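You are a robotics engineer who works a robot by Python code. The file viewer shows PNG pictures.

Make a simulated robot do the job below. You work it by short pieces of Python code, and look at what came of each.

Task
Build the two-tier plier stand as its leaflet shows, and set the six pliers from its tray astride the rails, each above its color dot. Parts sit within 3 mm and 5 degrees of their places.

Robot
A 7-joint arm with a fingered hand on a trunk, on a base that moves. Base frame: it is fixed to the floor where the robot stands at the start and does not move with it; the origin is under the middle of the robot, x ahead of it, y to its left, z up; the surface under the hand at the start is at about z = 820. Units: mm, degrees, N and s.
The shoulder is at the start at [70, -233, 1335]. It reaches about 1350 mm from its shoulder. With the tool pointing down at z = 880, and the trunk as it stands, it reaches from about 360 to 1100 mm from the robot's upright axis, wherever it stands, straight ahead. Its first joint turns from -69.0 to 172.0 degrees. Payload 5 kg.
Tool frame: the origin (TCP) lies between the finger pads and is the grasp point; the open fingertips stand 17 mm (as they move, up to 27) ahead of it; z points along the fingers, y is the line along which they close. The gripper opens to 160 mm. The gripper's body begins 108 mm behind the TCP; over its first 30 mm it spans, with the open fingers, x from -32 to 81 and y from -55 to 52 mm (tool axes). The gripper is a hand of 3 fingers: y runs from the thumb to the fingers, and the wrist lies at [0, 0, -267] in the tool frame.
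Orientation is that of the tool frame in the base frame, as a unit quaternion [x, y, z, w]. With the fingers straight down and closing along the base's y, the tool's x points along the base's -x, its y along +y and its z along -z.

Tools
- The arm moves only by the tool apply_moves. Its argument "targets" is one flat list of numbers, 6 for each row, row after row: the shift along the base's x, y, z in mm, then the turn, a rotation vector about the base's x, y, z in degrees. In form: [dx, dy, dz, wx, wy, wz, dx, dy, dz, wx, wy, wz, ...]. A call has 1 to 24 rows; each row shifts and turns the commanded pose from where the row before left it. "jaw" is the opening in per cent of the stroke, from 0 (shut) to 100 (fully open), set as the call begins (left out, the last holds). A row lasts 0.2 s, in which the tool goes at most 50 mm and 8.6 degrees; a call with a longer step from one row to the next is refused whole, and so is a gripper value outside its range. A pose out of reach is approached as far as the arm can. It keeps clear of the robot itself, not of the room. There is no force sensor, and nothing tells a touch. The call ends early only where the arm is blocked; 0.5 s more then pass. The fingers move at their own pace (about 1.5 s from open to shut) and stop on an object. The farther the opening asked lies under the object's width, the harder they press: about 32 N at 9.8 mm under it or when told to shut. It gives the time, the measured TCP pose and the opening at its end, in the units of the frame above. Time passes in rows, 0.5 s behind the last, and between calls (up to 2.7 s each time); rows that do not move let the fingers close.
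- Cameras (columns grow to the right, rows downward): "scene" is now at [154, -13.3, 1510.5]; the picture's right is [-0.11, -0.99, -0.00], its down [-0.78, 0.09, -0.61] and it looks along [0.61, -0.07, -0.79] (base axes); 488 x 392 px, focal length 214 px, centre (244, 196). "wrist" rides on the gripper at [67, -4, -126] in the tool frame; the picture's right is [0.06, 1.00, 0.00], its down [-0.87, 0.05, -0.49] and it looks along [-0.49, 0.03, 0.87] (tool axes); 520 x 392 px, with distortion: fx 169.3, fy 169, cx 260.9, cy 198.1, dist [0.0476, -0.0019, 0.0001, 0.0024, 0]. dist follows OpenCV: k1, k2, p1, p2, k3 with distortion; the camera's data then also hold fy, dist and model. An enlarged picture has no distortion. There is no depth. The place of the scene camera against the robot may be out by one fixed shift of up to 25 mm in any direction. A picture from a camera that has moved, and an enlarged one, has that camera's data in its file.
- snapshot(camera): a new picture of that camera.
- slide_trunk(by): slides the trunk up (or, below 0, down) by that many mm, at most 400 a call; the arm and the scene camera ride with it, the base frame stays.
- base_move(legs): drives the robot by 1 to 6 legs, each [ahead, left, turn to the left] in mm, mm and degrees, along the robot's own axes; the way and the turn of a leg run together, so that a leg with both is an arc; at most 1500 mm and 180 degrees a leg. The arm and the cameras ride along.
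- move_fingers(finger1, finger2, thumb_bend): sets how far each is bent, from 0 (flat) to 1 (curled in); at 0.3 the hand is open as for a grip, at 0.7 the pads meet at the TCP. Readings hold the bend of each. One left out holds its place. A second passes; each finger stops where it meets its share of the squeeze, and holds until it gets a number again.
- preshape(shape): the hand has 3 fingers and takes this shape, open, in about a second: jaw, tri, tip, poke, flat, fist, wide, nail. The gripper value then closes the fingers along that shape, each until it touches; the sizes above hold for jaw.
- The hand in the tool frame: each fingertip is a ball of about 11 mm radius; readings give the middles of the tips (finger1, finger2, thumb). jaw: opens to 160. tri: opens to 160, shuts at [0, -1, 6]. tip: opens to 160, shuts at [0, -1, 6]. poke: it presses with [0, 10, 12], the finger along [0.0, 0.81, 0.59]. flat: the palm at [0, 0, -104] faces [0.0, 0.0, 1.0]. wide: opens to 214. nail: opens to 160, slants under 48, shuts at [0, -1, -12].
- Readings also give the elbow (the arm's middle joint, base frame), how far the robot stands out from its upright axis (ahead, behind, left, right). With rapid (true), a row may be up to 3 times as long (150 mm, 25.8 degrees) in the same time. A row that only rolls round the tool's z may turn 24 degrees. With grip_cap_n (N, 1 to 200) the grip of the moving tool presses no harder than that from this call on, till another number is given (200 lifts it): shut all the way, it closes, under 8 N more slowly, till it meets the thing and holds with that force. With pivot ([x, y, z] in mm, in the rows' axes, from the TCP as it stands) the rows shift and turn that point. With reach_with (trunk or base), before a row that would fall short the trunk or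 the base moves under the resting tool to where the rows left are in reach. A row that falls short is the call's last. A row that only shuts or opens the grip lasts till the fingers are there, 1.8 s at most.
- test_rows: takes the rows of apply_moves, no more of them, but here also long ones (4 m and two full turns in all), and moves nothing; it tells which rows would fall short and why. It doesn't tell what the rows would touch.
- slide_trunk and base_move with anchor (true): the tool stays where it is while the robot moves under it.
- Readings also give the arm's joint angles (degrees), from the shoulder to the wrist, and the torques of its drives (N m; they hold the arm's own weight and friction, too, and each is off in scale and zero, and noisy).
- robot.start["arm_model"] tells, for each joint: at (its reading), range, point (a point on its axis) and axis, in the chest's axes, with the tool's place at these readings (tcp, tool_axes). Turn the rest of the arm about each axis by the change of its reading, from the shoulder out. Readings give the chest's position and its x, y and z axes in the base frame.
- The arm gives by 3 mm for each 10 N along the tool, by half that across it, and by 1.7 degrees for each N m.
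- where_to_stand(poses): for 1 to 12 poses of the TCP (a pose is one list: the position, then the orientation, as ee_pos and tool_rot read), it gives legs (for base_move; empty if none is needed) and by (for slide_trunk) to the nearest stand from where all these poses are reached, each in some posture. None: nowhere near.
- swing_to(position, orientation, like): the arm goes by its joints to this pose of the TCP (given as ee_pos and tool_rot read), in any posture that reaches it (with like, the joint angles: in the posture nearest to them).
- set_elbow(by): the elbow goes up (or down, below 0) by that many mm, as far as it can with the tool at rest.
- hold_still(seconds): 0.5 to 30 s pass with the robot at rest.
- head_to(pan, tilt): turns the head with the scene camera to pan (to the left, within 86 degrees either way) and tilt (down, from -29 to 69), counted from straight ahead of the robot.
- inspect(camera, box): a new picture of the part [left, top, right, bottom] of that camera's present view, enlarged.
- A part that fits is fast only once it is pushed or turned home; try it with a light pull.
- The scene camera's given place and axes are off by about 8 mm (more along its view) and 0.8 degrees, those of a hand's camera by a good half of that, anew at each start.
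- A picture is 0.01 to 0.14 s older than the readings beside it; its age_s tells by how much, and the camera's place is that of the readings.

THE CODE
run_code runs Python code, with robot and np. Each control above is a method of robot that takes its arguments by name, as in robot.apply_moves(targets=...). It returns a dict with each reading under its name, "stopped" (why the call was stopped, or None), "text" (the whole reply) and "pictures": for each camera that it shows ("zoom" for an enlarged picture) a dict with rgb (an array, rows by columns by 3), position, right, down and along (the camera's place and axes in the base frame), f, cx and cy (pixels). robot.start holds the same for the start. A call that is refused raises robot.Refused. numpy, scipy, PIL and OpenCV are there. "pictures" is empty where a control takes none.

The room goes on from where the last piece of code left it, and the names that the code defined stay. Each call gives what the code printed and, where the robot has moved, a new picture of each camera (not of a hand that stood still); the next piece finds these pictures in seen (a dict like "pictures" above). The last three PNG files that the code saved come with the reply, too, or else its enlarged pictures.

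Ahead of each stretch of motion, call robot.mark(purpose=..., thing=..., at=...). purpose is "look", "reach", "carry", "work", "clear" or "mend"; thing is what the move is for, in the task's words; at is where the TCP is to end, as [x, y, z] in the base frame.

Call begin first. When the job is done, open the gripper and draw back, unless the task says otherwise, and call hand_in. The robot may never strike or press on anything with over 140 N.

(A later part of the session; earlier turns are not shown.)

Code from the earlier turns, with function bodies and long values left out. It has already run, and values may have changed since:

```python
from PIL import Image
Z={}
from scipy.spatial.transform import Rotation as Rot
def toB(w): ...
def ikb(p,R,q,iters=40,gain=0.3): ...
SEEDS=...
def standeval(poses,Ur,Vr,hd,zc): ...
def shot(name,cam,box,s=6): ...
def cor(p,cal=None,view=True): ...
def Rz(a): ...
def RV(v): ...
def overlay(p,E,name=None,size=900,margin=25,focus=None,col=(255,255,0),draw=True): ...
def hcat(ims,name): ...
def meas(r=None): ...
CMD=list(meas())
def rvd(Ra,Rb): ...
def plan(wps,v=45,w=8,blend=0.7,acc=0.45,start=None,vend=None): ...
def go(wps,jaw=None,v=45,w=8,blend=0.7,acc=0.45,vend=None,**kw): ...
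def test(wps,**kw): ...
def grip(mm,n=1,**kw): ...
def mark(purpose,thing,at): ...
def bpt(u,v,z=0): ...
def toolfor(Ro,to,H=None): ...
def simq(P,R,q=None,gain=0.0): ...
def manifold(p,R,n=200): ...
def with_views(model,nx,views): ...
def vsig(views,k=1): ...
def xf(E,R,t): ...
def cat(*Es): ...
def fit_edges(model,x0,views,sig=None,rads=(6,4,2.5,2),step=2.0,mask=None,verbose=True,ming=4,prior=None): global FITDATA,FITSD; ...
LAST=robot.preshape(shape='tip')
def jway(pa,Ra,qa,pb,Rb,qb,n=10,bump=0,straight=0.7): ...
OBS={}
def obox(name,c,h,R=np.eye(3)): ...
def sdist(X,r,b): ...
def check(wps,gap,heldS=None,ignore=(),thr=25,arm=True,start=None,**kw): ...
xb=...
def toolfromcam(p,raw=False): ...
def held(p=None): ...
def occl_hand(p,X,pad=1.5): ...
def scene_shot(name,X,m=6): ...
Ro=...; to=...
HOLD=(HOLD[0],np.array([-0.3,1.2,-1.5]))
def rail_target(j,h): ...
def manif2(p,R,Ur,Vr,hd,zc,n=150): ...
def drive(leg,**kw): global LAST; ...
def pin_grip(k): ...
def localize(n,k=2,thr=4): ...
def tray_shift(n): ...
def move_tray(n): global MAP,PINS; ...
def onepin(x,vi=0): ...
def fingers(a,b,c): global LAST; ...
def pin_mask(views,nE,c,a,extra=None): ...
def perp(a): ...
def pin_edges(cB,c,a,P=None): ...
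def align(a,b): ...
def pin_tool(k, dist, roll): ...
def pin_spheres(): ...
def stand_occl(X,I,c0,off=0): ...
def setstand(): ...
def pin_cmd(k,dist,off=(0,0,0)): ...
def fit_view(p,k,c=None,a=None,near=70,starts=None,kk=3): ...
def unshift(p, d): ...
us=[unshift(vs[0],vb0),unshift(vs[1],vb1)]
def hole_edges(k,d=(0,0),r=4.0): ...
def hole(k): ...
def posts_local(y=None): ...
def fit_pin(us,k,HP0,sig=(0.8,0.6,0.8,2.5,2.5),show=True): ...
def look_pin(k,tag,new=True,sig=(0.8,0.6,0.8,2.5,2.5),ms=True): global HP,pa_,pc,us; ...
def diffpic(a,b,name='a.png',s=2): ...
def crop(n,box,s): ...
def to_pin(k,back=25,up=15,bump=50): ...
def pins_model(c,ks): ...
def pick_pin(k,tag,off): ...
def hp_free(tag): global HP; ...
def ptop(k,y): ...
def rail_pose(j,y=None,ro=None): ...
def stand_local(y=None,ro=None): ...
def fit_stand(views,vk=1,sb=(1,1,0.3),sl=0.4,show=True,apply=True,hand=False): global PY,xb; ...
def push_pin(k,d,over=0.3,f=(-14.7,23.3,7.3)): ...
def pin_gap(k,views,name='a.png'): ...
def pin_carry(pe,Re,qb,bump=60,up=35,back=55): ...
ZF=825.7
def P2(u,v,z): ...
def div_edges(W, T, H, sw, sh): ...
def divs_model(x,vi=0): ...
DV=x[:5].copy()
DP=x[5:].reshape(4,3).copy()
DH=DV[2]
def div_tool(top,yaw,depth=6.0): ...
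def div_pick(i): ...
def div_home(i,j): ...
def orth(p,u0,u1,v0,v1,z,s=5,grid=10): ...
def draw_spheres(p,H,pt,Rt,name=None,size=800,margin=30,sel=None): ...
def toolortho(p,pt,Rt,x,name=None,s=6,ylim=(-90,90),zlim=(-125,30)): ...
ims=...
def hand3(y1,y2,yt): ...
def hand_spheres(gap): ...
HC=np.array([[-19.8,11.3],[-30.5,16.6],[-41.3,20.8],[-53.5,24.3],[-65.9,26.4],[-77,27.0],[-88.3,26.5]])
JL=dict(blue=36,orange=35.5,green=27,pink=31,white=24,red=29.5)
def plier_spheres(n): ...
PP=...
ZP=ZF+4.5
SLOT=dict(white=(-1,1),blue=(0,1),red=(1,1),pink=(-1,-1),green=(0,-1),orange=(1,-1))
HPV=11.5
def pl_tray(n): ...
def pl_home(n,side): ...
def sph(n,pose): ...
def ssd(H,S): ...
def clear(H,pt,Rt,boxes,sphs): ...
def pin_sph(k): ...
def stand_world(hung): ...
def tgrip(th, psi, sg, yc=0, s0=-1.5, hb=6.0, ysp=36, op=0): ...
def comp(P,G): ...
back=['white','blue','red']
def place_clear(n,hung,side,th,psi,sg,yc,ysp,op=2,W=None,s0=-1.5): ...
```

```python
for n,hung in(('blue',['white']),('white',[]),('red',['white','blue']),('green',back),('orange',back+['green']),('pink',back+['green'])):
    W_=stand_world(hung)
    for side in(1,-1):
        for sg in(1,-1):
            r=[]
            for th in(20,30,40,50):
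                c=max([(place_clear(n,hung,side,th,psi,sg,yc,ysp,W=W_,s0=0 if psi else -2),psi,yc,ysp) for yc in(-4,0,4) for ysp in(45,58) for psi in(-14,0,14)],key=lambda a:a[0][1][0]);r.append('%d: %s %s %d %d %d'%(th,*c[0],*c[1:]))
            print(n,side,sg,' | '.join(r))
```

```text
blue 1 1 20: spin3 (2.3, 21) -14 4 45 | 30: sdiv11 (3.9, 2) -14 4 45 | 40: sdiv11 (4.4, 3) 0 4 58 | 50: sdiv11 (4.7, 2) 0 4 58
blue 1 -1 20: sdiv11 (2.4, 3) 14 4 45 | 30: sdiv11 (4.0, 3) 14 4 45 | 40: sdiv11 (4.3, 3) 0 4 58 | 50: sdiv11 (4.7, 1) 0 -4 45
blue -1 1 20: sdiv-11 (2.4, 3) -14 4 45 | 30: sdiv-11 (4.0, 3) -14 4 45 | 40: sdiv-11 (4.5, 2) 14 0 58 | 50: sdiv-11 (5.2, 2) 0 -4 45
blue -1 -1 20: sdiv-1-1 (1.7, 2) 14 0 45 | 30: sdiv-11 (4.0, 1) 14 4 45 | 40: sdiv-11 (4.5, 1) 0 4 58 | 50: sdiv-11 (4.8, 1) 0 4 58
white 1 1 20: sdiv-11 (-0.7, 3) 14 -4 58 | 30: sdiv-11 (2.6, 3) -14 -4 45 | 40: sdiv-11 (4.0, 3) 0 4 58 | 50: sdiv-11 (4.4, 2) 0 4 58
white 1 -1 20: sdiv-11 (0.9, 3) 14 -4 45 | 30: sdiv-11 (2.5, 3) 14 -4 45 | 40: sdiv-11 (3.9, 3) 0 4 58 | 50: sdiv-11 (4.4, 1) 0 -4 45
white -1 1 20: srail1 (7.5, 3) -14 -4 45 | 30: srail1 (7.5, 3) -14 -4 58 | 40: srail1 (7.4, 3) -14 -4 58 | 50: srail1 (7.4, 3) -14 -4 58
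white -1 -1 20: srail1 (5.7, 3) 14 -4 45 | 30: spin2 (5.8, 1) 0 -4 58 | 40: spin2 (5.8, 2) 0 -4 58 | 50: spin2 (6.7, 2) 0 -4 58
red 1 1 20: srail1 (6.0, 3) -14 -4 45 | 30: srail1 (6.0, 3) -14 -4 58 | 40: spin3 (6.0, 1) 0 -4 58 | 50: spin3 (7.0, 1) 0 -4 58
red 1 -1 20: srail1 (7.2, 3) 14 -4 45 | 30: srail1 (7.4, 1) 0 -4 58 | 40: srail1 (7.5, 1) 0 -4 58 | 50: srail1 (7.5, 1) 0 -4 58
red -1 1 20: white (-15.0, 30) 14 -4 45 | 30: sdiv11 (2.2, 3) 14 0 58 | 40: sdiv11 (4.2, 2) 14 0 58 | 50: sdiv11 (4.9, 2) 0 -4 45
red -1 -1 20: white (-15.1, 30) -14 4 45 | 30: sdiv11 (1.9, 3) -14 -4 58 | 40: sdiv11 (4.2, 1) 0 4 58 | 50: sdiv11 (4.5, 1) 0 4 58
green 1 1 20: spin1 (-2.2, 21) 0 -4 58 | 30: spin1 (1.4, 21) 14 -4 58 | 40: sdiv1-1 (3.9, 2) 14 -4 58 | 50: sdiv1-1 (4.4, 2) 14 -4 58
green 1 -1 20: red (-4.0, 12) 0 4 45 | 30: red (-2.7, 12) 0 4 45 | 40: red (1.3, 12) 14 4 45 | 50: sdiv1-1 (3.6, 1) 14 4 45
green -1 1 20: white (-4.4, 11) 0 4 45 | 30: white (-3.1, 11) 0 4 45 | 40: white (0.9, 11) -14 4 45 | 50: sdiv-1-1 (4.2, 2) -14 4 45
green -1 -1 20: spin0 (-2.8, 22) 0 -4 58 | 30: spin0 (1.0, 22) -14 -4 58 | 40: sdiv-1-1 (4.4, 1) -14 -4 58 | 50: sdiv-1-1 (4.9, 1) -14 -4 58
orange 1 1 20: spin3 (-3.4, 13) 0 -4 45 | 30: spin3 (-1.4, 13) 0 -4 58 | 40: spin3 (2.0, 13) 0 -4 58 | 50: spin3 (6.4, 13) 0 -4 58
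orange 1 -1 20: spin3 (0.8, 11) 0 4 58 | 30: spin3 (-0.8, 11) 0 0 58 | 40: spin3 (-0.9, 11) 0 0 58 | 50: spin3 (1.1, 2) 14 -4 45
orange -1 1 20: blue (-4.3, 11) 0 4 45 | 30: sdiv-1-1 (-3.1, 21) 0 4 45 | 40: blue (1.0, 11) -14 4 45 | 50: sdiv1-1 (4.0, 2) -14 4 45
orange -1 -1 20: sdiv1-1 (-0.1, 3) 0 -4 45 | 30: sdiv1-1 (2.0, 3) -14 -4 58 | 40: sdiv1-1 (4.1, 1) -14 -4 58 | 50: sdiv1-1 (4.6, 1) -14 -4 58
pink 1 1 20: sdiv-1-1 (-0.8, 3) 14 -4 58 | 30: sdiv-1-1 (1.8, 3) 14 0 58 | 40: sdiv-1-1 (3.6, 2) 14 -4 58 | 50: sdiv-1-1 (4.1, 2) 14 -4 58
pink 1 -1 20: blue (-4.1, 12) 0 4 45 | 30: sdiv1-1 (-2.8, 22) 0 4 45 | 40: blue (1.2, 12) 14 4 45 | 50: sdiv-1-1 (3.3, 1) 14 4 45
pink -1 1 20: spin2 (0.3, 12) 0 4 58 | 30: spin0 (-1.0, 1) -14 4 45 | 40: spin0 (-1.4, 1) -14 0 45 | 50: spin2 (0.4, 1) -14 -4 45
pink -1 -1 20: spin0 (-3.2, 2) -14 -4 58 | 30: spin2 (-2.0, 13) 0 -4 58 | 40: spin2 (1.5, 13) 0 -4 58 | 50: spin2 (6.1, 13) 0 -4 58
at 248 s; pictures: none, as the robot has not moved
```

```python
print({k:(v[0].round(0),v[1].round(0)) for k,v in OBS.items() if k in('wall','wallR','tL','tR','tB','tF','block','bar1','bar2','trayfloor')})
def tray_world(left,n):
    bx={k:OBS[k] for k in('wall','leaflet','tL','tR','tB','tF','block','bar1','bar2')}
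    bx['hold1']=(np.array([165,590,834.]),np.array([7,32,9.]),np.eye(3));bx['hold2']=(np.array([284,589,834.]),np.array([7,32,9.]),np.eye(3))
    return bx,{m:sph(m,pl_tray(m)) for m in left if m!=n}
ORDER=['red','white','blue','green','orange','pink']
for i,n in enumerate(ORDER):
    bx,sp=tray_world(ORDER[i:],n)
    for sg in(1,-1):
        for psi in(-14,0,14):
            r=[]
            for th in(20,40,50):
                G,H=tgrip(th,psi,sg,ysp=55,op=5,s0=0 if psi else -2);pt,Rt=comp(pl_tray(n),G);c=list(clear(H,pt,Rt,bx,sp).items())[0];r.append('%d: %s %s'%(th,*c))
            print(n,sg,psi,' | '.join(r))
for th in(20,40,50,55):
    G,H=tgrip(th,0,1,ysp=55,op=5);X=H[:,:3]@G[0].T+G[1];z=X[:,2]+4.5-H[:,3];print(th,{int(t):round(float(z[H[:,4]==t].min()),1) for t in np.unique(H[:,4])})
```

```text
{'wall': (array([ 400.,  950., 1200.]), array([1500.,   50., 1200.])), 'wallR': (array([1372.,  400., 1200.]), array([  50., 1000., 1200.])), 'trayfloor': (array([310., 578., 823.]), array([222., 210.,   3.])), 'tL': (array([ 91., 580., 831.]), array([  3., 210.,  11.])), 'tR': (array([529., 575., 831.]), array([  3., 210.,  11.])), 'tF': (array([308., 371., 831.]), array([222.,   3.,  11.])), 'tB': (array([313., 785., 831.]), array([222.,   3.,  11.])), 'bar1': (array([206., 496., 830.]), array([86.,  4.,  4.])), 'bar2': (array([205., 424., 830.]), array([86.,  4.,  4.])), 'block': (array([395., 427., 843.]), array([72., 11., 17.]))}
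red 1 -14 20: tR (-3.4, 2) | 40: tR (-2.4, 2) | 50: tR (-2.1, 2)
red 1 0 20: tR (-3.6, 2) | 40: tR (-3.2, 2) | 50: tR (-3.3, 2)
red 1 14 20: tR (-2.1, 2) | 40: tR (-2.5, 2) | 50: tR (-3.0, 2)
red -1 -14 20: tR (0.4, 3) | 40: tR (-1.9, 13) | 50: tR (-5.2, 13)
red -1 0 20: tR (-2.5, 3) | 40: tR (-5.6, 3) | 50: tR (-8.8, 13)
red -1 14 20: tR (-3.7, 3) | 40: tR (-7.4, 3) | 50: tR (-10.6, 3)
white 1 -14 20: green (12.0, 3) | 40: green (9.1, 3) | 50: green (7.5, 3)
white 1 0 20: green (14.0, 3) | 40: green (13.2, 3) | 50: green (12.6, 3)
white 1 14 20: green (18.2, 3) | 40: blue (18.1, 13) | 50: blue (8.6, 13)
white -1 -14 20: green (8.6, 42) | 40: green (13.4, 1) | 50: green (12.2, 1)
white -1 0 20: green (6.4, 42) | 40: green (11.9, 1) | 50: green (11.6, 1)
white -1 14 20: green (11.9, 1) | 40: green (14.2, 1) | 50: tR (12.9, 13)
blue 1 -14 20: block (34.8, 1) | 40: green (24.7, 13) | 50: green (18.4, 13)
blue 1 0 20: hold2 (38.5, 13) | 40: hold2 (19.8, 13) | 50: hold2 (11.4, 23)
blue 1 14 20: hold2 (27.7, 13) | 40: hold2 (10.0, 13) | 50: hold2 (0.5, 13)
blue -1 -14 20: bar1 (29.8, 13) | 40: bar1 (15.9, 13) | 50: bar1 (8.5, 13)
blue -1 0 20: bar1 (37.1, 13) | 40: bar1 (20.3, 13) | 50: bar1 (10.8, 13)
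blue -1 14 20: block (31.9, 13) | 40: block (26.1, 13) | 50: bar1 (20.4, 13)
green 1 -14 20: hold2 (-2.1, 2) | 40: hold2 (-0.6, 2) | 50: hold2 (-0.4, 2)
green 1 0 20: hold2 (-1.0, 2) | 40: hold2 (-1.9, 2) | 50: hold2 (-2.1, 2)
green 1 14 20: hold2 (4.2, 2) | 40: hold2 (0.6, 2) | 50: hold2 (-1.2, 2)
green -1 -14 20: hold2 (4.2, 3) | 40: hold2 (5.4, 3) | 50: hold2 (6.1, 3)
green -1 0 20: hold2 (0.2, 3) | 40: hold2 (-2.4, 3) | 50: hold2 (-2.6, 3)
green -1 14 20: hold2 (-1.7, 3) | 40: hold2 (-6.0, 3) | 50: hold2 (-8.6, 13)
orange 1 -14 20: tB (4.6, 3) | 40: tB (-2.4, 13) | 50: tB (-6.7, 13)
orange 1 0 20: tB (6.2, 13) | 40: tB (0.1, 13) | 50: tB (-4.5, 13)
orange 1 14 20: tB (9.5, 13) | 40: tB (5.2, 13) | 50: tB (0.2, 13)
orange -1 -14 20: tB (5.5, 1) | 40: tB (4.8, 1) | 50: pink (1.3, 13)
orange -1 0 20: tB (3.2, 2) | 40: tB (4.3, 1) | 50: tB (3.7, 1)
orange -1 14 20: tB (-2.8, 42) | 40: tB (5.1, 1) | 50: leaflet (-1.9, 33)
pink 1 -14 20: tB (16.7, 2) | 40: wall (-38.0, 33) | 50: wall (-68.2, 33)
pink 1 0 20: tB (23.9, 13) | 40: wall (-54.2, 33) | 50: wall (-87.5, 33)
pink 1 14 20: tB (14.3, 13) | 40: wall (-64.7, 33) | 50: wall (-99.1, 33)
pink -1 -14 20: tB (3.9, 3) | 40: wall (-50.5, 33) | 50: wall (-80.7, 33)
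pink -1 0 20: tB (9.4, 13) | 40: wall (-60.7, 33) | 50: wall (-94.0, 33)
pink -1 14 20: tB (14.4, 13) | 40: wall (-64.9, 33) | 50: wall (-99.3, 33)
20 {1: 15.8, 2: 0.9, 3: -1.4, 11: 36.0, 12: 17.7, 13: 14.1, 21: 73.0, 22: 55.0, 23: 38.7, 30: 109.3, 31: 145.0, 32: 146.4, 33: 216.8, 41: 13.5, 42: -1.5, 43: -4.3}
40 {1: 28.9, 2: 1.5, 3: -2.0, 11: 46.8, 12: 18.2, 13: 8.6, 21: 77.3, 22: 50.8, 23: 24.5, 30: 83.5, 31: 141.1, 32: 117.1, 33: 171.6, 41: 27.9, 42: 0.5, 43: -4.5}
50 {1: 34.3, 2: 1.7, 3: -2.2, 11: 50.1, 12: 17.6, 13: 5.4, 21: 75.8, 22: 46.3, 23: 16.0, 30: 65.6, 31: 132.4, 32: 95.7, 33: 138.8, 41: 34.3, 42: 1.8, 43: -4.0}
55 {1: 36.5, 2: 1.9, 3: -2.4, 11: 51.2, 12: 17.0, 13: 3.6, 21: 74.2, 22: 43.4, 23: 11.5, 30: 55.6, 31: 125.1, 32: 83.6, 33: 120.4, 41: 37.3, 42: 2.6, 43: -3.6}
at 248 s; pictures: none, as the robot has not moved
```

```python
CF=dict(red=(35,0,1,1),white=(50,0,1,1),blue=(48,0,1,1),green=(45,14,1,1),orange=(45,7,1,1))
poses={}
for n,(th,psi,sg,side) in CF.items():
    G,H=tgrip(th,psi,sg);poses[n[:2]+'K']=comp(pl_tray(n),G);poses[n[:2]+'P']=comp(pl_home(n,side),G)
G,H=tgrip(15,0,1);poses['pi15']=comp(pl_tray('pink'),G)
G,H=tgrip(45,14,1);poses['piP']=comp(pl_home('pink',1),G)
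for i in range(4): poses['D%d'%(i+1)]=div_pick(i)
poses['S']=div_tool(div_home(1,1)[1],xb[3]);poses['Sf']=div_tool(div_home(1,-1)[1],xb[3])
print(list(poses))
for st in [(445,-195,6,1330),(445,-31,0,1330),(350,-31,0,1330),(250,-31,0,1330),(250,-31,0,1450),(150,-31,0,1330),(250,-31,-15,1330),(350,-31,15,1330),(350,-31,0,1450),(350,-31,0,1540),(250,-100,0,1330)]:
    m,qq=standeval(poses,*st);print(st,m.round(0))
m,qq=standeval(poses,300,-31,0,1400);print(np.c_[qq,m].round(0))
```

```text
['reK', 'reP', 'whK', 'whP', 'blK', 'blP', 'grK', 'grP', 'orK', 'orP', 'pi15', 'piP', 'D1', 'D2', 'D3', 'D4', 'S', 'Sf']
(445, -195, 6, 1330) [20. 20. 33. 28. -1. 25. -1. 35.  1. 28.  6. 39. 16.  6. 14. 14. 11. 11.]
(445, -31, 0, 1330) [14. 27. 18. 26. -1. 23. -1. 36. -1. 26. 18. 31. 15. 13. 17. 17. 11. 11.]
(350, -31, 0, 1330) [15. 15. 15. 21.  1. 20. -1. 30. -1. 26. 18. 35. 20. 19. 17. 16.  9. 22.]
(250, -31, 0, 1330) [14.  6. 12. 14.  4. 10.  2. 30.  1. 23. 18. 32. 20. 19. 16. 15. 19. 27.]
(250, -31, 0, 1450) [22. 11. 22. 20.  1. 18.  2. 34. -1. 23. 18. 39. 20. 20. 17. 17. 12. 17.]
(150, -31, 0, 1330) [14.  7. 13.  8.  1.  1.  1. 25.  1. 15. 17. 29. 19. 19. 15. 15. 19. 28.]
(250, -31, -15, 1330) [21. 12. 18. 22. -1. 14. -1. 29. -1. 20. 17. 32. 17. 14. 17. 16. 12. 12.]
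(350, -31, 15, 1330) [ 9. 41.  8. 31.  5. 40.  2. 40. -1. 38. 19. 34. 19. 19. 15. 15. 27. 28.]
(350, -31, 0, 1450) [24. 25. 24. 28.  2. 26. -1. 41. -1. 31. 18. 43. 20. 19. 17. 17. 13. 15.]
(350, -31, 0, 1540) [32. 28. 34. 34. -1. 32. -1. 46. -1. 37. 18. 49. 20. 19. 18. 19. 17. 19.]
(250, -100, 0, 1330) [22. 12. 19. 14.  1. 10.  2. 26. -1. 12. 17. 29. 20. 19. 16. 15.  8. 19.]
[[  76.   43. -109.  125.  -65.  -59. -130.   19.]
 [  97.   59. -132.   56.  -70.   77. -124.   14.]
 [  20.   45.  -66.  126.   29.  -69.  104.   18.]
 [  98.   67. -115.   85.  -61.   44.  -94.   23.]
 [  98.  -18. -145.   94.  -77.   24.  -10.    2.]
 [  96.   67. -115.   75.  -67.   49. -105.   17.]
 [  96.  -21. -144.   80.  -82.   15.  -32.    2.]
 [  89.   82. -110.   91.  -50.   42. -106.   34.]
 [  40.   -1.  -55.   76.   -4. -114. -166.   -1.]
 [  96.   77. -119.   79.  -61.   50. -113.   23.]
 [  88.    9. -114.   75.  -66.   19.   57.   18.]
 [  84.   82. -104.   99.  -47.   37.  -99.   37.]
 [  89.    6. -111.   91.  -64.    0.   77.   20.]
 [  89.    4. -112.   79.  -65.    5.   62.   19.]
 [  92.   23. -116.   88.  -67.    7.  -35.   17.]
 [  92.   28. -116.   87.  -67.    7.  -31.   17.]
 [ 110.   65. -122.   93.  -73.   12.   26.   11.]
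 [ -44.  125.    9.  106.  -43.   17.   39.   22.]]
at 248 s; pictures: none, as the robot has not moved
```

```python
import time
def ev(poses,Ur,Vr,hd,zc,allp=False):
    Rr=Rot.from_euler('z',90+hd,degrees=True).as_matrix();o=np.array([Ur,Vr,zc])+Rr@[7,0,0]
    P=np.array([Rr.T@(np.array(p)-o) for p,R in poses.values()]);RR=np.array([Rr.T@R for p,R in poses.values()]);n=len(SEEDS)
    q,ok,m,pts=ikb(np.repeat(P,n,0),np.repeat(RR,n,0),np.tile(SEEDS,(len(P),1)),iters=30)
    m=np.where(ok&((q[:,2]<40)|allp),m,-1).reshape(len(P),n);i=m.argmax(1);return m.max(1),q.reshape(len(P),n,7)[np.arange(len(P)),i]
print(len(SEEDS));poses={}
for n,psi in(('blue',0),('green',14),('orange',0)):
    for sg in(1,-1):
        G,H=tgrip(42,psi,sg);poses[n[:2]+'K%d'%sg]=comp(pl_tray(n),G)
G,H=tgrip(42,14,1);poses['grP']=comp(pl_home('green',1),G);G,H=tgrip(42,0,1);poses['orP']=comp(pl_home('orange',1),G);poses['blP']=comp(pl_home('blue',1),G)
t0=time.time();res=[]
for Ur in(-50,100,250,400):
    for Vr in(-31,-150):
        for hd in(-40,-20,0,20,40):
            for zc in(1200,1330,1480):
                m,_=ev(poses,Ur,Vr,hd,zc);res.append((Ur,Vr,hd,zc,*m))
res=np.array(res);print(time.time()-t0,list(poses))
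k=res[:,[4,6,8]].min(1);print(res[np.argsort(-k)[:12]].round(0))
k=res[:,[4,6,8,10,11,12]].min(1);print(res[np.argsort(-k)[:12]].round(0))
```

```text
18
4.97109842300415 ['blK1', 'blK-1', 'grK1', 'grK-1', 'orK1', 'orK-1', 'grP', 'orP', 'blP']
[[ -50.  -31.  -20. 1200.    6.    7.    6.   -1.    4.   -1.    5.   -1.   -1.]
 [ -50. -150.  -20. 1480.    4.    1.    7.   11.   12.   14.   -1.   -1.   -1.]
 [ 400.  -31.   40. 1480.    6.    5.    4.    4.    4.    4.   33.   37.   38.]
 [ -50. -150.   20. 1480.    3.    3.    4.    5.    4.    2.   -1.   -1.   -1.]
 [ -50.  -31.  -20. 1330.    3.    4.    5.    1.    4.   -1.   -1.   -1.   -1.]
 [ 250.  -31.   40. 1480.    5.    5.    3.    3.    5.    5.   22.   15.   29.]
 [ 100. -150.  -20. 1480.    3.    4.    3.    7.    5.   10.   -1.   -1.   -1.]
 [ 250. -150.   40. 1480.    4.    5.    4.    4.    3.    3.   19.   13.   30.]
 [ 250.  -31.   20. 1480.    6.    3.    4.    2.    3.    3.   46.   44.   43.]
 [ 100. -150.   20. 1480.    4.    3.    4.    5.    3.    1.   30.   -1.   -1.]
 [ -50. -150.    0. 1480.    5.    5.    5.    7.    3.    5.   -1.   -1.   -1.]
 [ 100.  -31.   40. 1480.    3.    1.    3.    2.    3.    3.    6.    7.    6.]]
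[[ 400.  -31.   40. 1480.    6.    5.    4.    4.    4.    4.   33.   37.   38.]
 [ 250.  -31.   40. 1480.    5.    5.    3.    3.    5.    5.   22.   15.   29.]
 [ 250. -150.   40. 1480.    4.    5.    4.    4.    3.    3.   19.   13.   30.]
 [ 250.  -31.   20. 1480.    6.    3.    4.    2.    3.    3.   46.   44.   43.]
 [ 100.  -31.   40. 1480.    3.    1.    3.    2.    3.    3.    6.    7.    6.]
 [ 100.  -31.   20. 1480.    2.    1.    4.    2.    4.    4.   41.   22.   19.]
 [ 250.  -31.    0. 1330.    7.    7.    5.    6.    2.    1.   29.   17.   11.]
 [ 100.  -31.    0. 1480.    2.    1.    3.    3.    3.    4.   24.   13.   13.]
 [ 100.  -31.    0. 1200.    6.    6.    6.    6.    2.    4.   32.   18.   16.]
 [ 100.  -31.    0. 1330.    4.    2.    4.    3.    2.    3.   18.    6.    8.]
 [ 250.  -31.    0. 1200.    8.    9.    6.    7.    1.    2.   37.   27.    5.]
 [ 400.  -31.   40. 1330.    6.    5.    1.    1.    1.    1.   23.   26.   26.]]
at 248 s; pictures: none, as the robot has not moved
```

```python
poses={}
for n,th,psi in(('blue',30,0),('green',38,14),('orange',40,7)):
    G,H=tgrip(th,psi,1);poses[n[:2]+'K']=comp(pl_tray(n),G);poses[n[:2]+'P']=comp(pl_home(n,1),G)
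for n,th in(('white',48),('red',35)):
    G,H=tgrip(th,0,1);poses[n[:2]+'K']=comp(pl_tray(n),G);poses[n[:2]+'P']=comp(pl_home(n,1),G)
res=[]
for Ur in(150,225,300,375,450):
    for Vr in(-10,-70):
        for hd in(-10,5,20,35,50):
            for zc in(1150,1240,1330,1430,1530):
                m,_=ev(poses,Ur,Vr,hd,zc);res.append((Ur,Vr,hd,zc,*m))
res=np.array(res);print(list(poses))
k=res[:,4:10].min(1);print(res[np.argsort(-k)[:20]].round(0))
```

```text
['blK', 'blP', 'grK', 'grP', 'orK', 'orP', 'whK', 'whP', 'reK', 'reP']
[[ 225.  -10.    5. 1150.   10.   24.    8.   37.    5.   32.   -1.   27.   -1.   20.]
 [ 225.  -10.    5. 1240.   10.   27.    7.   40.    5.   36.    2.   31.    4.   24.]
 [ 300.  -10.    5. 1150.   12.   33.    8.   37.    5.   34.   -1.   27.   -1.   29.]
 [ 375.  -10.   50. 1530.    9.   14.    6.    8.    5.   12.   19.   37.   16.   12.]
 [ 225.  -70.   50. 1530.    9.    6.    5.    6.    5.    5.   23.   20.    2.    6.]
 [ 300.  -10.   50. 1530.    9.    5.    5.   10.    5.   11.   18.   22.   16.    1.]
 [ 300.  -10.    5. 1240.   11.   31.    7.   42.    5.   39.    2.   29.    4.   30.]
 [ 150.  -10.  -10. 1150.   11.    8.    9.    6.    6.    5.    4.    2.    9.    4.]
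 [ 300.  -70.   50. 1530.    9.    5.    5.   15.    5.    6.   23.   24.   20.    7.]
 [ 150.  -10.    5. 1330.    7.   10.    6.   40.    5.   26.    9.   25.   10.    7.]
 [ 225.  -10.    5. 1330.    9.   15.    6.   46.    5.   35.    8.   28.    9.   13.]
 [ 150.  -70.   35. 1530.    8.   12.    5.   10.    5.   19.   27.   47.   26.   -1.]
 [ 450.  -10.   50. 1530.   10.   17.    6.    9.    5.   10.   20.   37.   17.   19.]
 [ 375.  -70.   50. 1530.    9.   10.    5.   12.    5.   17.   23.   39.   20.    8.]
 [ 225.  -10.   20. 1430.    7.   32.    5.   43.    5.   44.   13.   42.   13.   29.]
 [ 300.  -10.   35. 1530.    8.   12.    5.   20.    5.   12.   21.   40.   18.   13.]
 [ 225.  -70.   35. 1530.    8.   21.    5.    7.    4.   10.   25.   45.   23.   19.]
 [ 150.  -70.  -10. 1240.   10.    9.    7.   13.    4.    9.   16.    3.   19.    3.]
 [ 300.  -10.   20. 1430.    8.   42.    5.   41.    4.   44.   13.   45.   12.   39.]
 [ 150.  -10.  -10. 1430.    8.   15.    6.   25.    4.    6.   22.   15.   23.    9.]]
at 248 s; pictures: none, as the robot has not moved
```

```python
def rpose(): b=np.array(LAST['robot x, y, heading']);return toB([*b[:2],0]),b[2]-32
def leg_to(U,V,hd):
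    p,h=rpose();d=Rz(90+h).T@(np.array([U,V,0.])-p);t=np.radians(hd-h)
    M=np.eye(2) if abs(t)<1e-4 else np.array([[np.sin(t),np.cos(t)-1],[1-np.cos(t),np.sin(t)]])/t
    return [*np.linalg.solve(M,d[:2]),hd-h]
def before_drive(p,R,U,V,hd):
    p0,h=rpose();D=Rz(h-hd);return p0+D@(p-[U,V,0]),D@R
ST=(320,-31,15);print(leg_to(*ST))
pd_,Rd_=div_pick(3);pb,Rb_=before_drive(pd_+[0,0,190],Rd_,*ST);print(pb)
ax=Rz(xb[3])@[0,1,0];p0=CMD[0]-ax*25+[0,0,45]
print(manifold(pb,Rb_).round(0))
W=[(CMD[0]-ax*10,CMD[1]),(p0,CMD[1])]+jway(p0,CMD[1],LAST['joint angles'],pb,Rb_,[100,45,-118,100,-70,10,-20],n=10,bump=40,straight=0.8)
check(W,24,thr=60);rows,P,R=plan(W);print(simq(P,R)[::3].round(0));t=test(W)
```

```text
[np.float64(184.10676468695908), np.float64(92.97286442135201), np.float64(8.899999999999999)]
[ 707.47  575.2  1058.29]
[[ 131.   36. -146.  104.  -56.   29.  -17.  952.  295. 1617.]
 [ 124.   42. -133.  103.  -68.   24.  -21.  992.  302. 1558.]
 [ 117.   46. -121.  102.  -78.   20.  -23. 1015.  309. 1504.]
 [ -47.  146.   30.  105.  -52.   30.  -15.  936.  293. 1635.]
 [ -53.  140.   43.  104.  -64.   26.  -19.  980.  300. 1578.]
 [ 125.  -22.  134.  104.   56.   29.   28.  446.  320. 1622.]
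 [ 131.  -16.  146.  106.   42.   33.   23.  503.  307. 1675.]]
33 rows; nearest (mm,row,part): {'spin1': (3.3, 0.25, 42), 'post1-1': (17.5, 0.25, 42), 'srail-1': (24.2, 0.25, 43)}
[[  47.   78. -102.  122.   71.  -36.  124.    1. 1223.]
 [  51.   84. -102.  126.   59.  -30.  117.    1. 1267.]
 [  55.   88. -100.  125.   43.  -20.  106.    1. 1294.]
 [  59.   90.  -97.  124.   28.  -11.   93.    1. 1311.]
 [  63.   91.  -93.  122.   11.   -2.   79.    1. 1318.]
 [  68.   89.  -89.  120.   -5.    5.   62.    1. 1318.]
 [  73.   86.  -85.  118.  -23.   10.   45.    1. 1314.]
 [  79.   80.  -82.  115.  -42.   12.   27.    1. 1313.]
 [  85.   73.  -83.  111.  -59.   12.   10.    1. 1322.]
 [  93.   64.  -88.  107.  -75.   12.   -6.    1. 1351.]
 [ 106.   53. -104.  103.  -83.   14.  -20.    1. 1427.]]
33 rows: every row is in reach
fingertips at the last pose, as now bent (base frame): [[848.0, -318.0, 1053.0], [835.0, -291.0, 1054.0], [884.0, -286.0, 1051.0]]
at 248 s; pictures: scene, wrist
```

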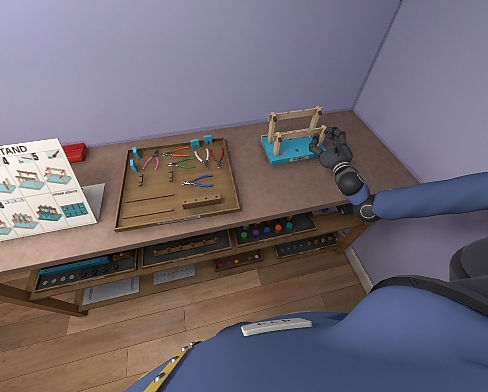

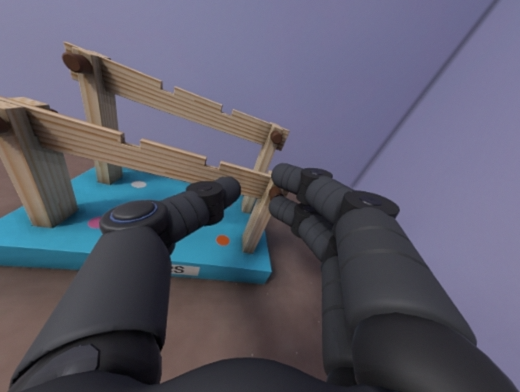

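```python
pd_,Rd_=div_pick(0);pb,Rb_=before_drive(pd_+[35,0,95],Rd_,*ST);print(pb)
W=[(CMD[0]-ax*10,CMD[1]),(p0,CMD[1])]+jway(p0,CMD[1],LAST['joint angles'],pb,Rb_,[95,20,-112,100,-68,0,70],n=10,bump=50,straight=0.8)
check(W,24,thr=60);rows,P,R=plan(W);print(simq(P,R)[::3].round(0));t=test(W)
if 'every row' in t['text']:
    mark('reach','divider',pd_)
    go(W,jaw=24/1.6)
    drive(leg_to(*ST));print(CMD[0],LAST['stopped'])
```

```text
[403.2  519.32 963.29]
25 rows; nearest (mm,row,part): {'spin1': (3.3, 0.25, 42), 'post1-1': (17.5, 0.25, 42), 'srail-1': (24.2, 0.25, 43), 'spin0': (49.7, 6.5, 43), 'post-1-1': (56.1, 6.5, 43)}
[[  47.   78. -102.  122.   71.  -36.  124.    1. 1223.]
 [  52.   83. -102.  127.   55.  -29.  123.    1. 1266.]
 [  58.   85. -100.  127.   33.  -17.  119.    1. 1284.]
 [  64.   84.  -96.  126.   12.   -7.  113.    1. 1287.]
 [  72.   78.  -93.  124.  -10.    0.  104.    1. 1284.]
 [  80.   69.  -92.  121.  -30.    4.   96.    1. 1291.]
 [  88.   56.  -95.  117.  -48.    4.   90.    1. 1320.]
 [  95.   40. -100.  111.  -64.    4.   86.    1. 1368.]
 [ 100.   26. -106.  106.  -73.    6.   86.    1. 1414.]]
25 rows: every row is in reach
fingertips at the last pose, as now bent (base frame): [[629.0, -55.0, 958.0], [654.0, -39.0, 959.0], [666.0, -87.0, 956.0]]
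t 254.2 pos [402.94 517.27 963.3 ] err [-0.26 -2.05  0.01] rot err [ 0.14  0.22 -0.18] gap 23.4 stopped None 
 q [101.6, 26.6, -107.6, 108.0, -70.6, 5.9, 87.4] tau [50.53, -0.61, 18.4, -1.8, 0.63, -0.15, 0.14] 
 tips [[14.7, 21.5, 7.0], [-14.3, 24.3, 6.2], [-0.2, -23.7, 4.8]] [0.64, 0.64, 0.64]
robot [320.23 -37.61   0.  ] 14.899999999999999
t 256.5 pos [166.91 661.7  962.6 ] err [-2.78 -0.02 -0.69] rot err [0.1  0.12 0.31] gap 23.4 stopped None 
 q [101.6, 26.5, -107.6, 108.0, -70.6, 5.9, 87.4] tau [53.35, -0.99, 19.03, -1.12, 0.32, -0.13, -0.08] 
 tips [[14.7, 21.5, 7.0], [-14.3, 24.3, 6.2], [-0.2, -23.7, 4.8]] [0.64, 0.64, 0.64]
[169.69 661.72 963.29] None
at 256 s; pictures: scene, wrist
```

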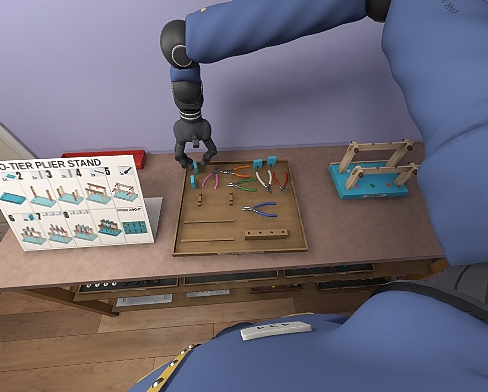

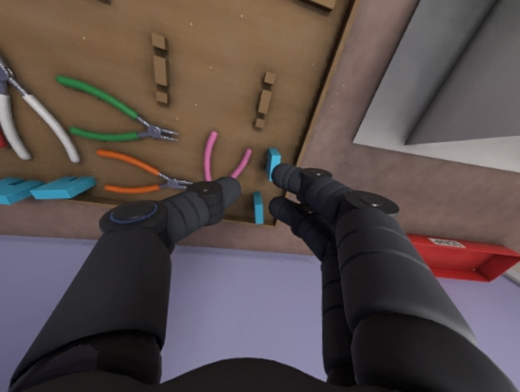

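```python
shot('w75','wrist',[0,10,350,240],s=5);p=localize('w75',k=4,thr=5)
scene_shot('t75',[[90,480,825],[540,480,825],[90,790,880],[540,790,880]],m=8);q=localize('t75',k=4,thr=5)
pt,Rt=toolfromcam(p);print(pt,meas()[0],CMD[0])
vs=[p,q,cor(Z['t74'])]
x=fit_edges(with_views(divs_model,17,vs),np.r_[DV,DP.ravel(),np.zeros(18)],vs,sig=np.r_[[.3]*5,[1,1,1]*4,vsig(vs,0.5)],rads=(5,3,2,2),ming=2.5,step=0.8,mask=lambda vi,X,uv,I:~occl_hand(vs[vi],X))
E=divs_model(x[:17]);n=len(E)//4
hcat([overlay(p,E,None,600,focus=E[:2*n,0],margin=15),overlay(p,E,None,800,focus=E[2*n:,0],margin=15)],'a.png')
Image.fromarray(p['rgb']).save('b.png')
```

```text
localize w75 17 specks [ 0.37 -0.3   0.75] [0.05 0.01 0.04] med px 0.11
localize t75 25 specks [1.38 3.43 0.07] [ 0.01 -0.    0.  ] med px 0.07
[167.48 662.73 962.66] [166.91 661.7  962.6 ] [169.69 661.72 963.29]
x [ 35.75  11.62  42.95   6.98  17.87 133.11 667.34   8.52 138.15 743.61  14.04 398.49 753.06 101.75 460.11 769.26  90.4    0.1   -0.16   0.18   0.06  -0.04
   0.02  -0.13  -0.11   0.04   0.03  -0.02  -0.    -0.16   0.19  -0.17   0.03  -0.02   0.  ] 
sd [0.04 0.02 0.04 0.06 0.08 0.19 0.21 0.06 0.2  0.23 0.08 0.2  0.23 0.07 0.21 0.25 0.1  0.17 0.18 0.11 0.02 0.02 0.02 0.3  0.27 0.27 0.02 0.02 0.02 0.3  0.28
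 0.29 0.02 0.02 0.02] 
 n/med [(1162, 0.31), (1335, 0.22), (1424, 0.16)]
at 256 s; pictures: a.png, b.png
```

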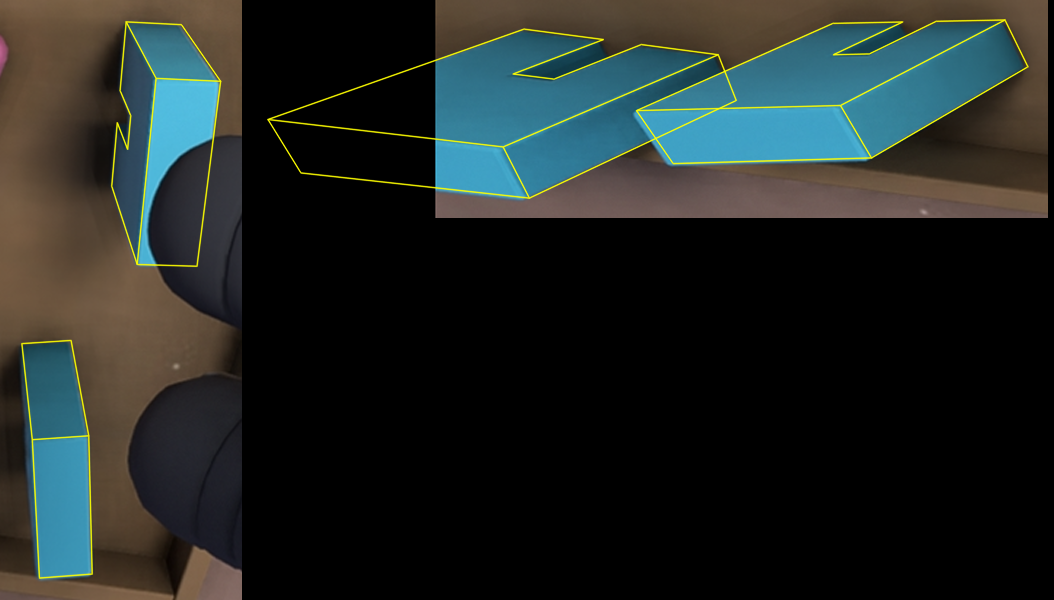

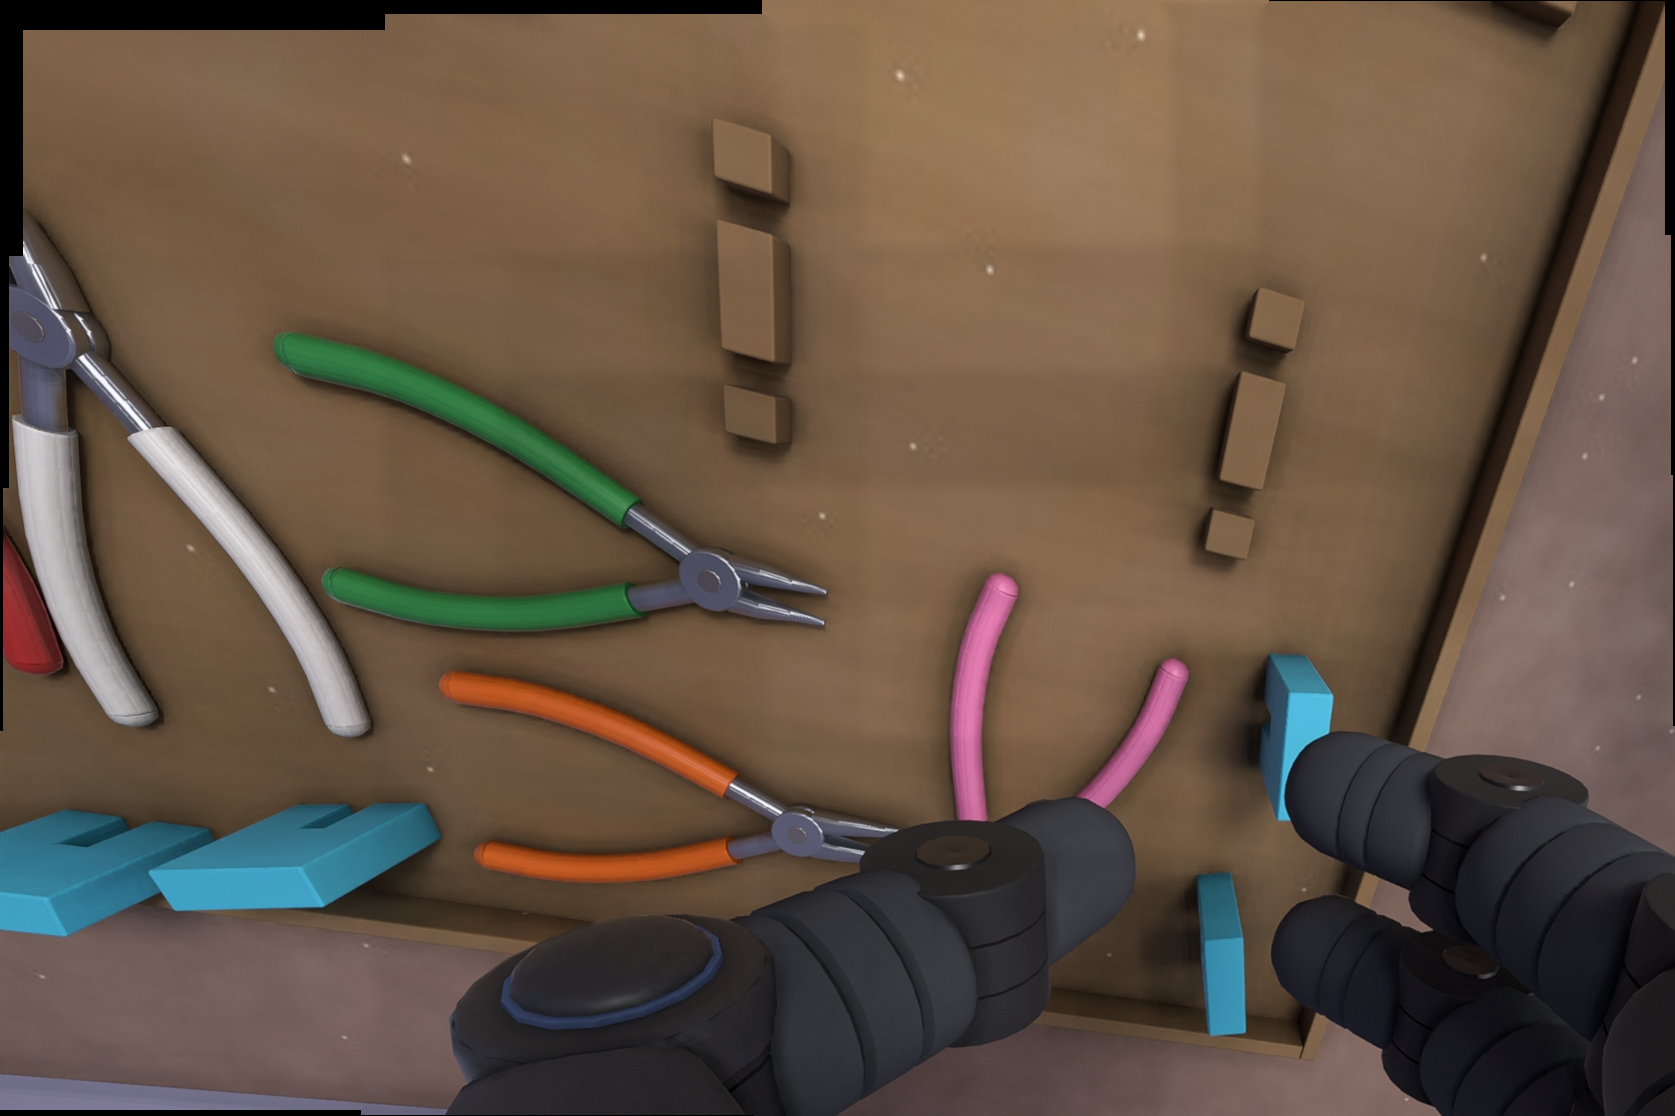

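```python
DP=x[5:17].reshape(4,3).copy();DV=np.array([35.8,11.65,43,7,17.9]);DH=43.
DE=div_edges(*DV)
def look_div_tray(i,tag):
    shot('w'+tag,'wrist',[130,80,400,330],s=4);p=localize('w'+tag,k=3)
    E0=lambda x,vi:xf(DE,Rz(DP[i,2]+x[2]),np.array([DP[i,0]+x[0],DP[i,1]+x[1],ZF+DH+x[3]]))
    x=fit_edges(E0,np.zeros(4),[p],sig=[1,1,1,0.3],rads=(8,4,2,2),ming=3,step=0.8,mask=lambda vi,X,uv,I:~occl_hand(p,X),verbose=False)
    pt,Rt=toolfromcam(p);print('divider',x,'tool',pt-CMD[0],'meas',meas()[0]-CMD[0]);E=E0(x,0);overlay(p,E,'a.png',600,focus=E[:,0],margin=70)
    pg,Rg=div_tool([DP[i,0]+x[0],DP[i,1]+x[1],ZF+DH],DP[i,2]+x[2]);return pg,Rg,pt,Rt
pd_,Rd_=div_pick(0)
go([(pd_+[3,0,45],Rd_),(pd_+[0,0,16],Rd_)],v=30,vend=0.25)
pg,Rg,pt,Rt=look_div_tray(0,'76');print(pg,pt,rvd(Rg,Rt))
```

```text
t 258.6 pos [128.8  665.82 882.8 ] err [-4.45 -1.54 -1.51] rot err [0.12 0.23 0.11] gap 23.4 stopped None 
 q [96.3, 22.0, -109.9, 102.2, -67.1, 1.9, 86.0] tau [54.34, -0.55, 18.15, -0.6, 0.37, -0.08, 0.05] 
 tips [[14.7, 21.5, 7.0], [-14.3, 24.3, 6.2], [-0.2, -23.7, 4.8]] [0.64, 0.64, 0.64]
localize w76 8 specks [0.51 1.34 0.32] [ 0.05 -0.14 -0.05] med px 0.08
divider [0.13 0.04 0.81 0.18] tool [-2.44  0.13 -0.54] meas [-4.45 -1.54 -1.51]
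[133.38 667.4  868.31] [130.81 667.49 883.76] [-0.19 -0.16  0.64]
at 259 s; pictures: scene, wrist, a.png
```

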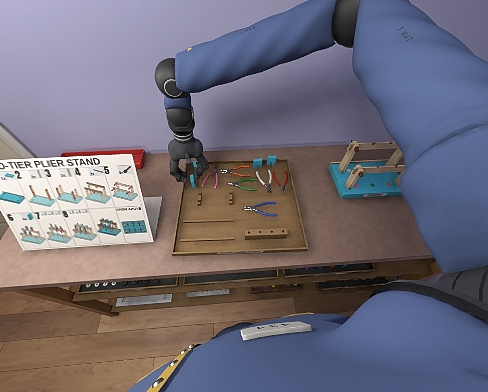

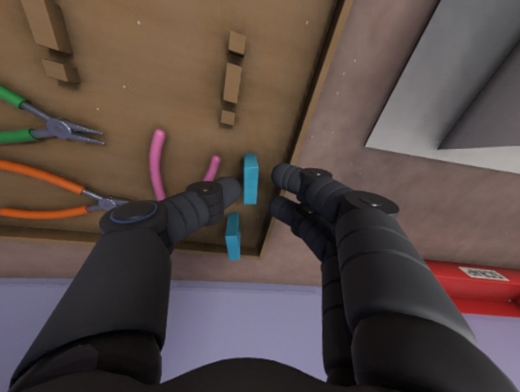

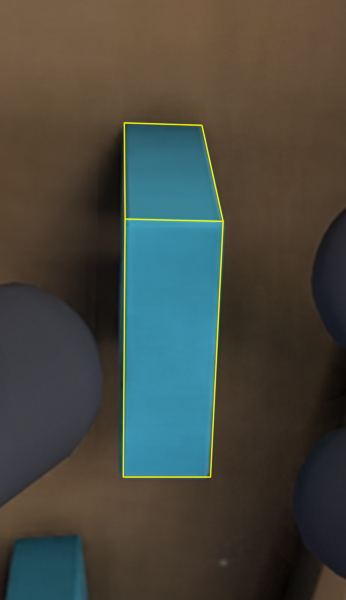

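```python
def grab_div(i,tag,pg,Rg,pt,Rt,gain=0.65):
    global HOLD
    off=CMD[0]-pt;go([(pg+off*[gain,gain,0.7],RV(rvd(Rg,Rt))@CMD[1])],v=10)
    grip(7.5)
    mark('carry','divider',div_tool(div_home(*DSLOT[i])[1],xb[3])[0])
    go([(CMD[0]+[0,0,30],CMD[1])],v=20)
    OBS.pop('div%d'%(i+1),None)
    Ro=Rz(DP[i,2]);HOLD=(Rg.T@Ro,Rg.T@(np.array([*DP[i,:2],ZF+DH])-pg))
    shot('w'+tag,'wrist',[130,80,400,330],s=4);pt,Rt=toolfromcam(cor(Z['w'+tag]));scene_shot('s'+tag,[pt+[-70,-70,-70],pt+[70,70,30]])
    vs=[localize('w'+tag,k=3),localize('s'+tag,k=4,thr=6)];Ro,to=held(vs[0])
    M=lambda x,vi:xf(DE,RV(x[3:6])@Ro,to+x[:3]+x[6:9]*vi)
    x=fit_edges(M,np.zeros(9),vs,sig=[2,2,2,3,3,2,.7,.7,.7],rads=(12,6,3,2,2),ming=3,step=0.8,mask=lambda vi,X,uv,I:~occl_hand(vs[vi],X),verbose=False)
    pt,Rt=toolfromcam(vs[0]);HOLD=(Rt.T@RV(x[3:6])@Ro,Rt.T@(to+x[:3]-pt));print(x,FITSD[:6],[(len(e),round(float(np.median(abs(e))),2)) for e in FITDATA[1]],'\nHOLD',HOLD[1])
    hcat([overlay(v,M(x,j),None,600,focus=M(x,j)[:,0],margin=50) for j,v in enumerate(vs)],'a.png')
DSLOT={0:(1,1),1:(-1,1),2:(1,-1),3:(-1,-1)}
grab_div(0,'77',pg,Rg,pt,Rt)
```

```text
t 259.7 pos [130.93 668.85 868.3 ] err [-4.03  1.53 -0.39] rot err [ 0.22  0.42 -0.16] gap 23.4 stopped None 
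 q [95.2, 22.0, -110.3, 101.6, -66.5, 1.1, 84.7] tau [53.35, -0.14, 19.2, 1.03, 0.68, -0.17, 0.03] 
 tips [[14.7, 21.5, 7.0], [-14.3, 24.3, 6.2], [-0.2, -23.7, 4.8]] [0.64, 0.64, 0.64]
t 261.0 pos [130.85 668.9  868.6 ] err [-4.12  1.59 -0.09] rot err [ 0.22  0.42 -0.16] gap 11.1 stopped None 
 q [95.2, 22.0, -110.3, 101.6, -66.5, 1.1, 84.7] tau [52.95, 1.16, 19.66, -0.76, 0.6, 0.05, -0.1] 
 tips [[14.9, 14.0, 6.3], [-14.8, 14.6, 5.7], [0.1, -15.3, 4.5]] [0.68, 0.68, 0.67]
t 262.1 pos [130.18 668.02 899.7 ] err [-4.78  0.71  1.01] rot err [0.34 0.4  0.09] gap 9.8 stopped None 
 q [97.4, 22.3, -109.6, 102.7, -67.5, 2.9, 85.6] tau [52.92, -1.63, 18.82, -0.26, 0.46, 0.03, -0.16] 
 tips [[14.9, 14.0, 6.3], [-14.8, 14.6, 5.7], [0.1, -16.3, 4.4]] [0.68, 0.68, 0.67]
localize w77 7 specks [0.05 0.28 0.59] [ 0.   -0.03 -0.06] med px 0.04
localize s77 8 specks [ 1.06  3.18 -0.27] [ 0.01 -0.03 -0.01] med px 0.10
[-0.58 -1.93  0.51  0.55 -0.1   2.28 -0.04  0.1   0.18] [0.04 0.08 0.18 0.1  0.07 0.1 ] [(206, 0.44), (290, 0.19)] 
HOLD [ 1.83  1.22 -0.81]
at 262 s; pictures: scene, wrist, a.png
```

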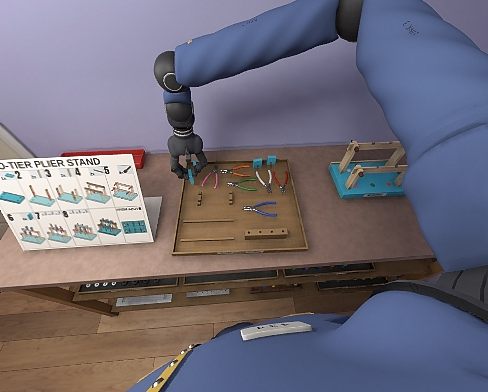

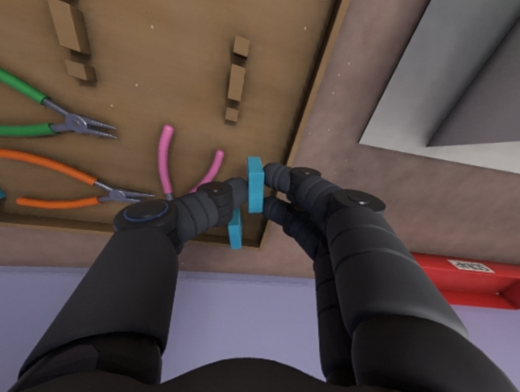

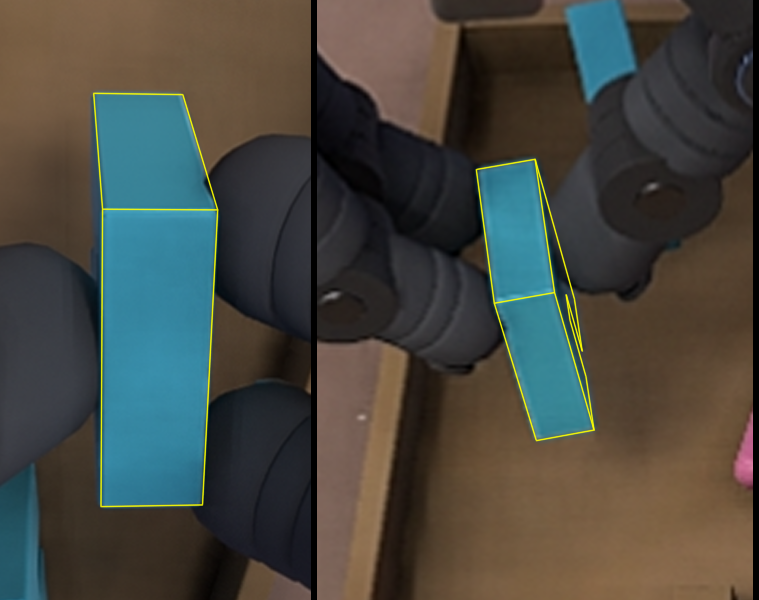

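```python
def div_spheres():
    P=np.array([[0,y,z] for y in(-13,0,13) for z in(-6,-22,-38)],float);return np.c_[P@HOLD[0].T+HOLD[1],np.full(len(P),7.5)]
def div_carry(i,up=27):
    Rd,td=div_home(*DSLOT[i]);pe,Re=toolfor(Rd,td+[0,0,up]);p0=CMD[0];zt=max(pe[2]+35,1062)
    W=[(p0+[5,0,60],CMD[1])]
    for t in(0.3,0.6,0.85): W.append((np.r_[p0[:2]*(1-t)+pe[:2]*t,zt-(1-t)**2*80],RV(rvd(Re,CMD[1])*min(1,t/0.85))@CMD[1]))
    return W+[(pe+[-4,0,22],Re),(pe,Re)]
W=div_carry(0);check(W,10,heldS=div_spheres(),thr=50,vend=0.2);rows,P,R=plan(W);print(simq(P,R)[::3].round(0));t=test(W)
def look_div(i,tag,new=True,scene=True):
    global HOLD,Ro,to,us
    SL=xf(stand_local(),Rz(xb[3]),xb[:3]);Rd,td=div_home(*DSLOT[i])
    if new: shot('w'+tag,'wrist',[120,70,400,330],s=5);scene_shot('s'+tag,np.r_[SL[:,0],[td+[0,0,70]]])
    vs=[cor(Z['w'+tag])]+([cor(Z['s'+tag])] if scene else []);Ro,to=held(vs[0]);obox('sdivheld',to-Ro[:,2]*21.5,[6.5,18.5,22],Ro);us=[]
    for p in vs:
        b=fit_view(p,2+(DSLOT[i][0]>0) if DSLOT[i][1]>0 else int(DSLOT[i][0]>0),kk=3 if p['cam']=='wrist' else 5);print(p['cam'],b[1],b[2],round(float(b[3]),2));us.append(unshift(p,b[1]))
    OBS.pop('sdivheld');Ro,to=held(us[0])
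    M=lambda x,vi:xf(DE,RV(x[3:6])@Ro,to+x[:3])
    def mask(vi,X,uv,I): return ~(occl_hand(us[vi],X)|stand_occl(X,np.full(len(X),-1),toB(us[vi]['position']),0))
    x=fit_edges(M,np.zeros(6),us,sig=[.5,.5,.5,1,1,1],rads=(8,4,2,2),ming=3,step=0.8,mask=mask,verbose=False)
    Ro,to=RV(x[3:6])@Ro,to+x[:3];pt,Rt=toolfromcam(us[0]);HOLD=(Rt.T@Ro,Rt.T@(to-pt))
    print(x,FITSD,[(len(e),round(float(np.median(abs(e))),2)) for e in FITDATA[1]]);print('bottom',Rd.T@(to-Ro[:,2]*43-(td-Rd[:,2]*43)),'top',Rd.T@(to-td),'rot',rvd(Ro,Rd))
    f=np.r_[M(x,0)[:,0],[td+[25,0,-45],td+[-25,0,-45]]]
    hcat([overlay(v,cat(M(x,0),SL),None,750,focus=f,margin=25) for v in us],'a.png')
if 'every row' in t['text']:
    go(W,vend=0.2);look_div(0,'78')
```

```text
22 rows; nearest (mm,row,part): {'srail1': (2.4, 22, 99), 'trayfloor': (33.3, 0.25, 99), 'post-11': (33.8, 16, 99), 'spin2': (36.1, 16, 99), 'tL': (37.1, 0.25, 99), 'bench': (38.9, 0.25, 99), 'div2': (39.8, 0.25, 99), 'leaflet': (41.9, 0.25, 11), 'post11': (46.2, 22, 43), 'spin3': (47.8, 22, 43)}
[[  99.   23. -109.  103.  -68.    5.   85.    1. 1401.]
 [ 105.   31. -109.  110.  -71.    9.   85.    1. 1448.]
 [ 111.   44. -111.  116.  -73.   11.   81.    1. 1472.]
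 [ 116.   56. -115.  119.  -76.   13.   72.    1. 1470.]
 [ 124.   67. -121.  117.  -81.   14.   61.    1. 1454.]
 [ 140.   75. -138.  112.  -83.   14.   47.    1. 1446.]
 [ 152.   82. -146.  102.  -83.   12.   31.    0. 1405.]]
21 rows: would fall short: row 18, 19, 20 (row 18: joint 3, 5 at its end (1 is at the shoulder); short by 38.0 mm and 0.0 degrees; another posture of the arm reaches the last pose; with reach_with the robot looks for a place from which the rows are in reach)
fingertips at the last pose, as now bent (base frame): [[1034.0, -364.0, 1034.0], [1059.0, -348.0, 1034.0], [1063.0, -382.0, 1034.0]]
at 262 s; pictures: scene, wrist
```

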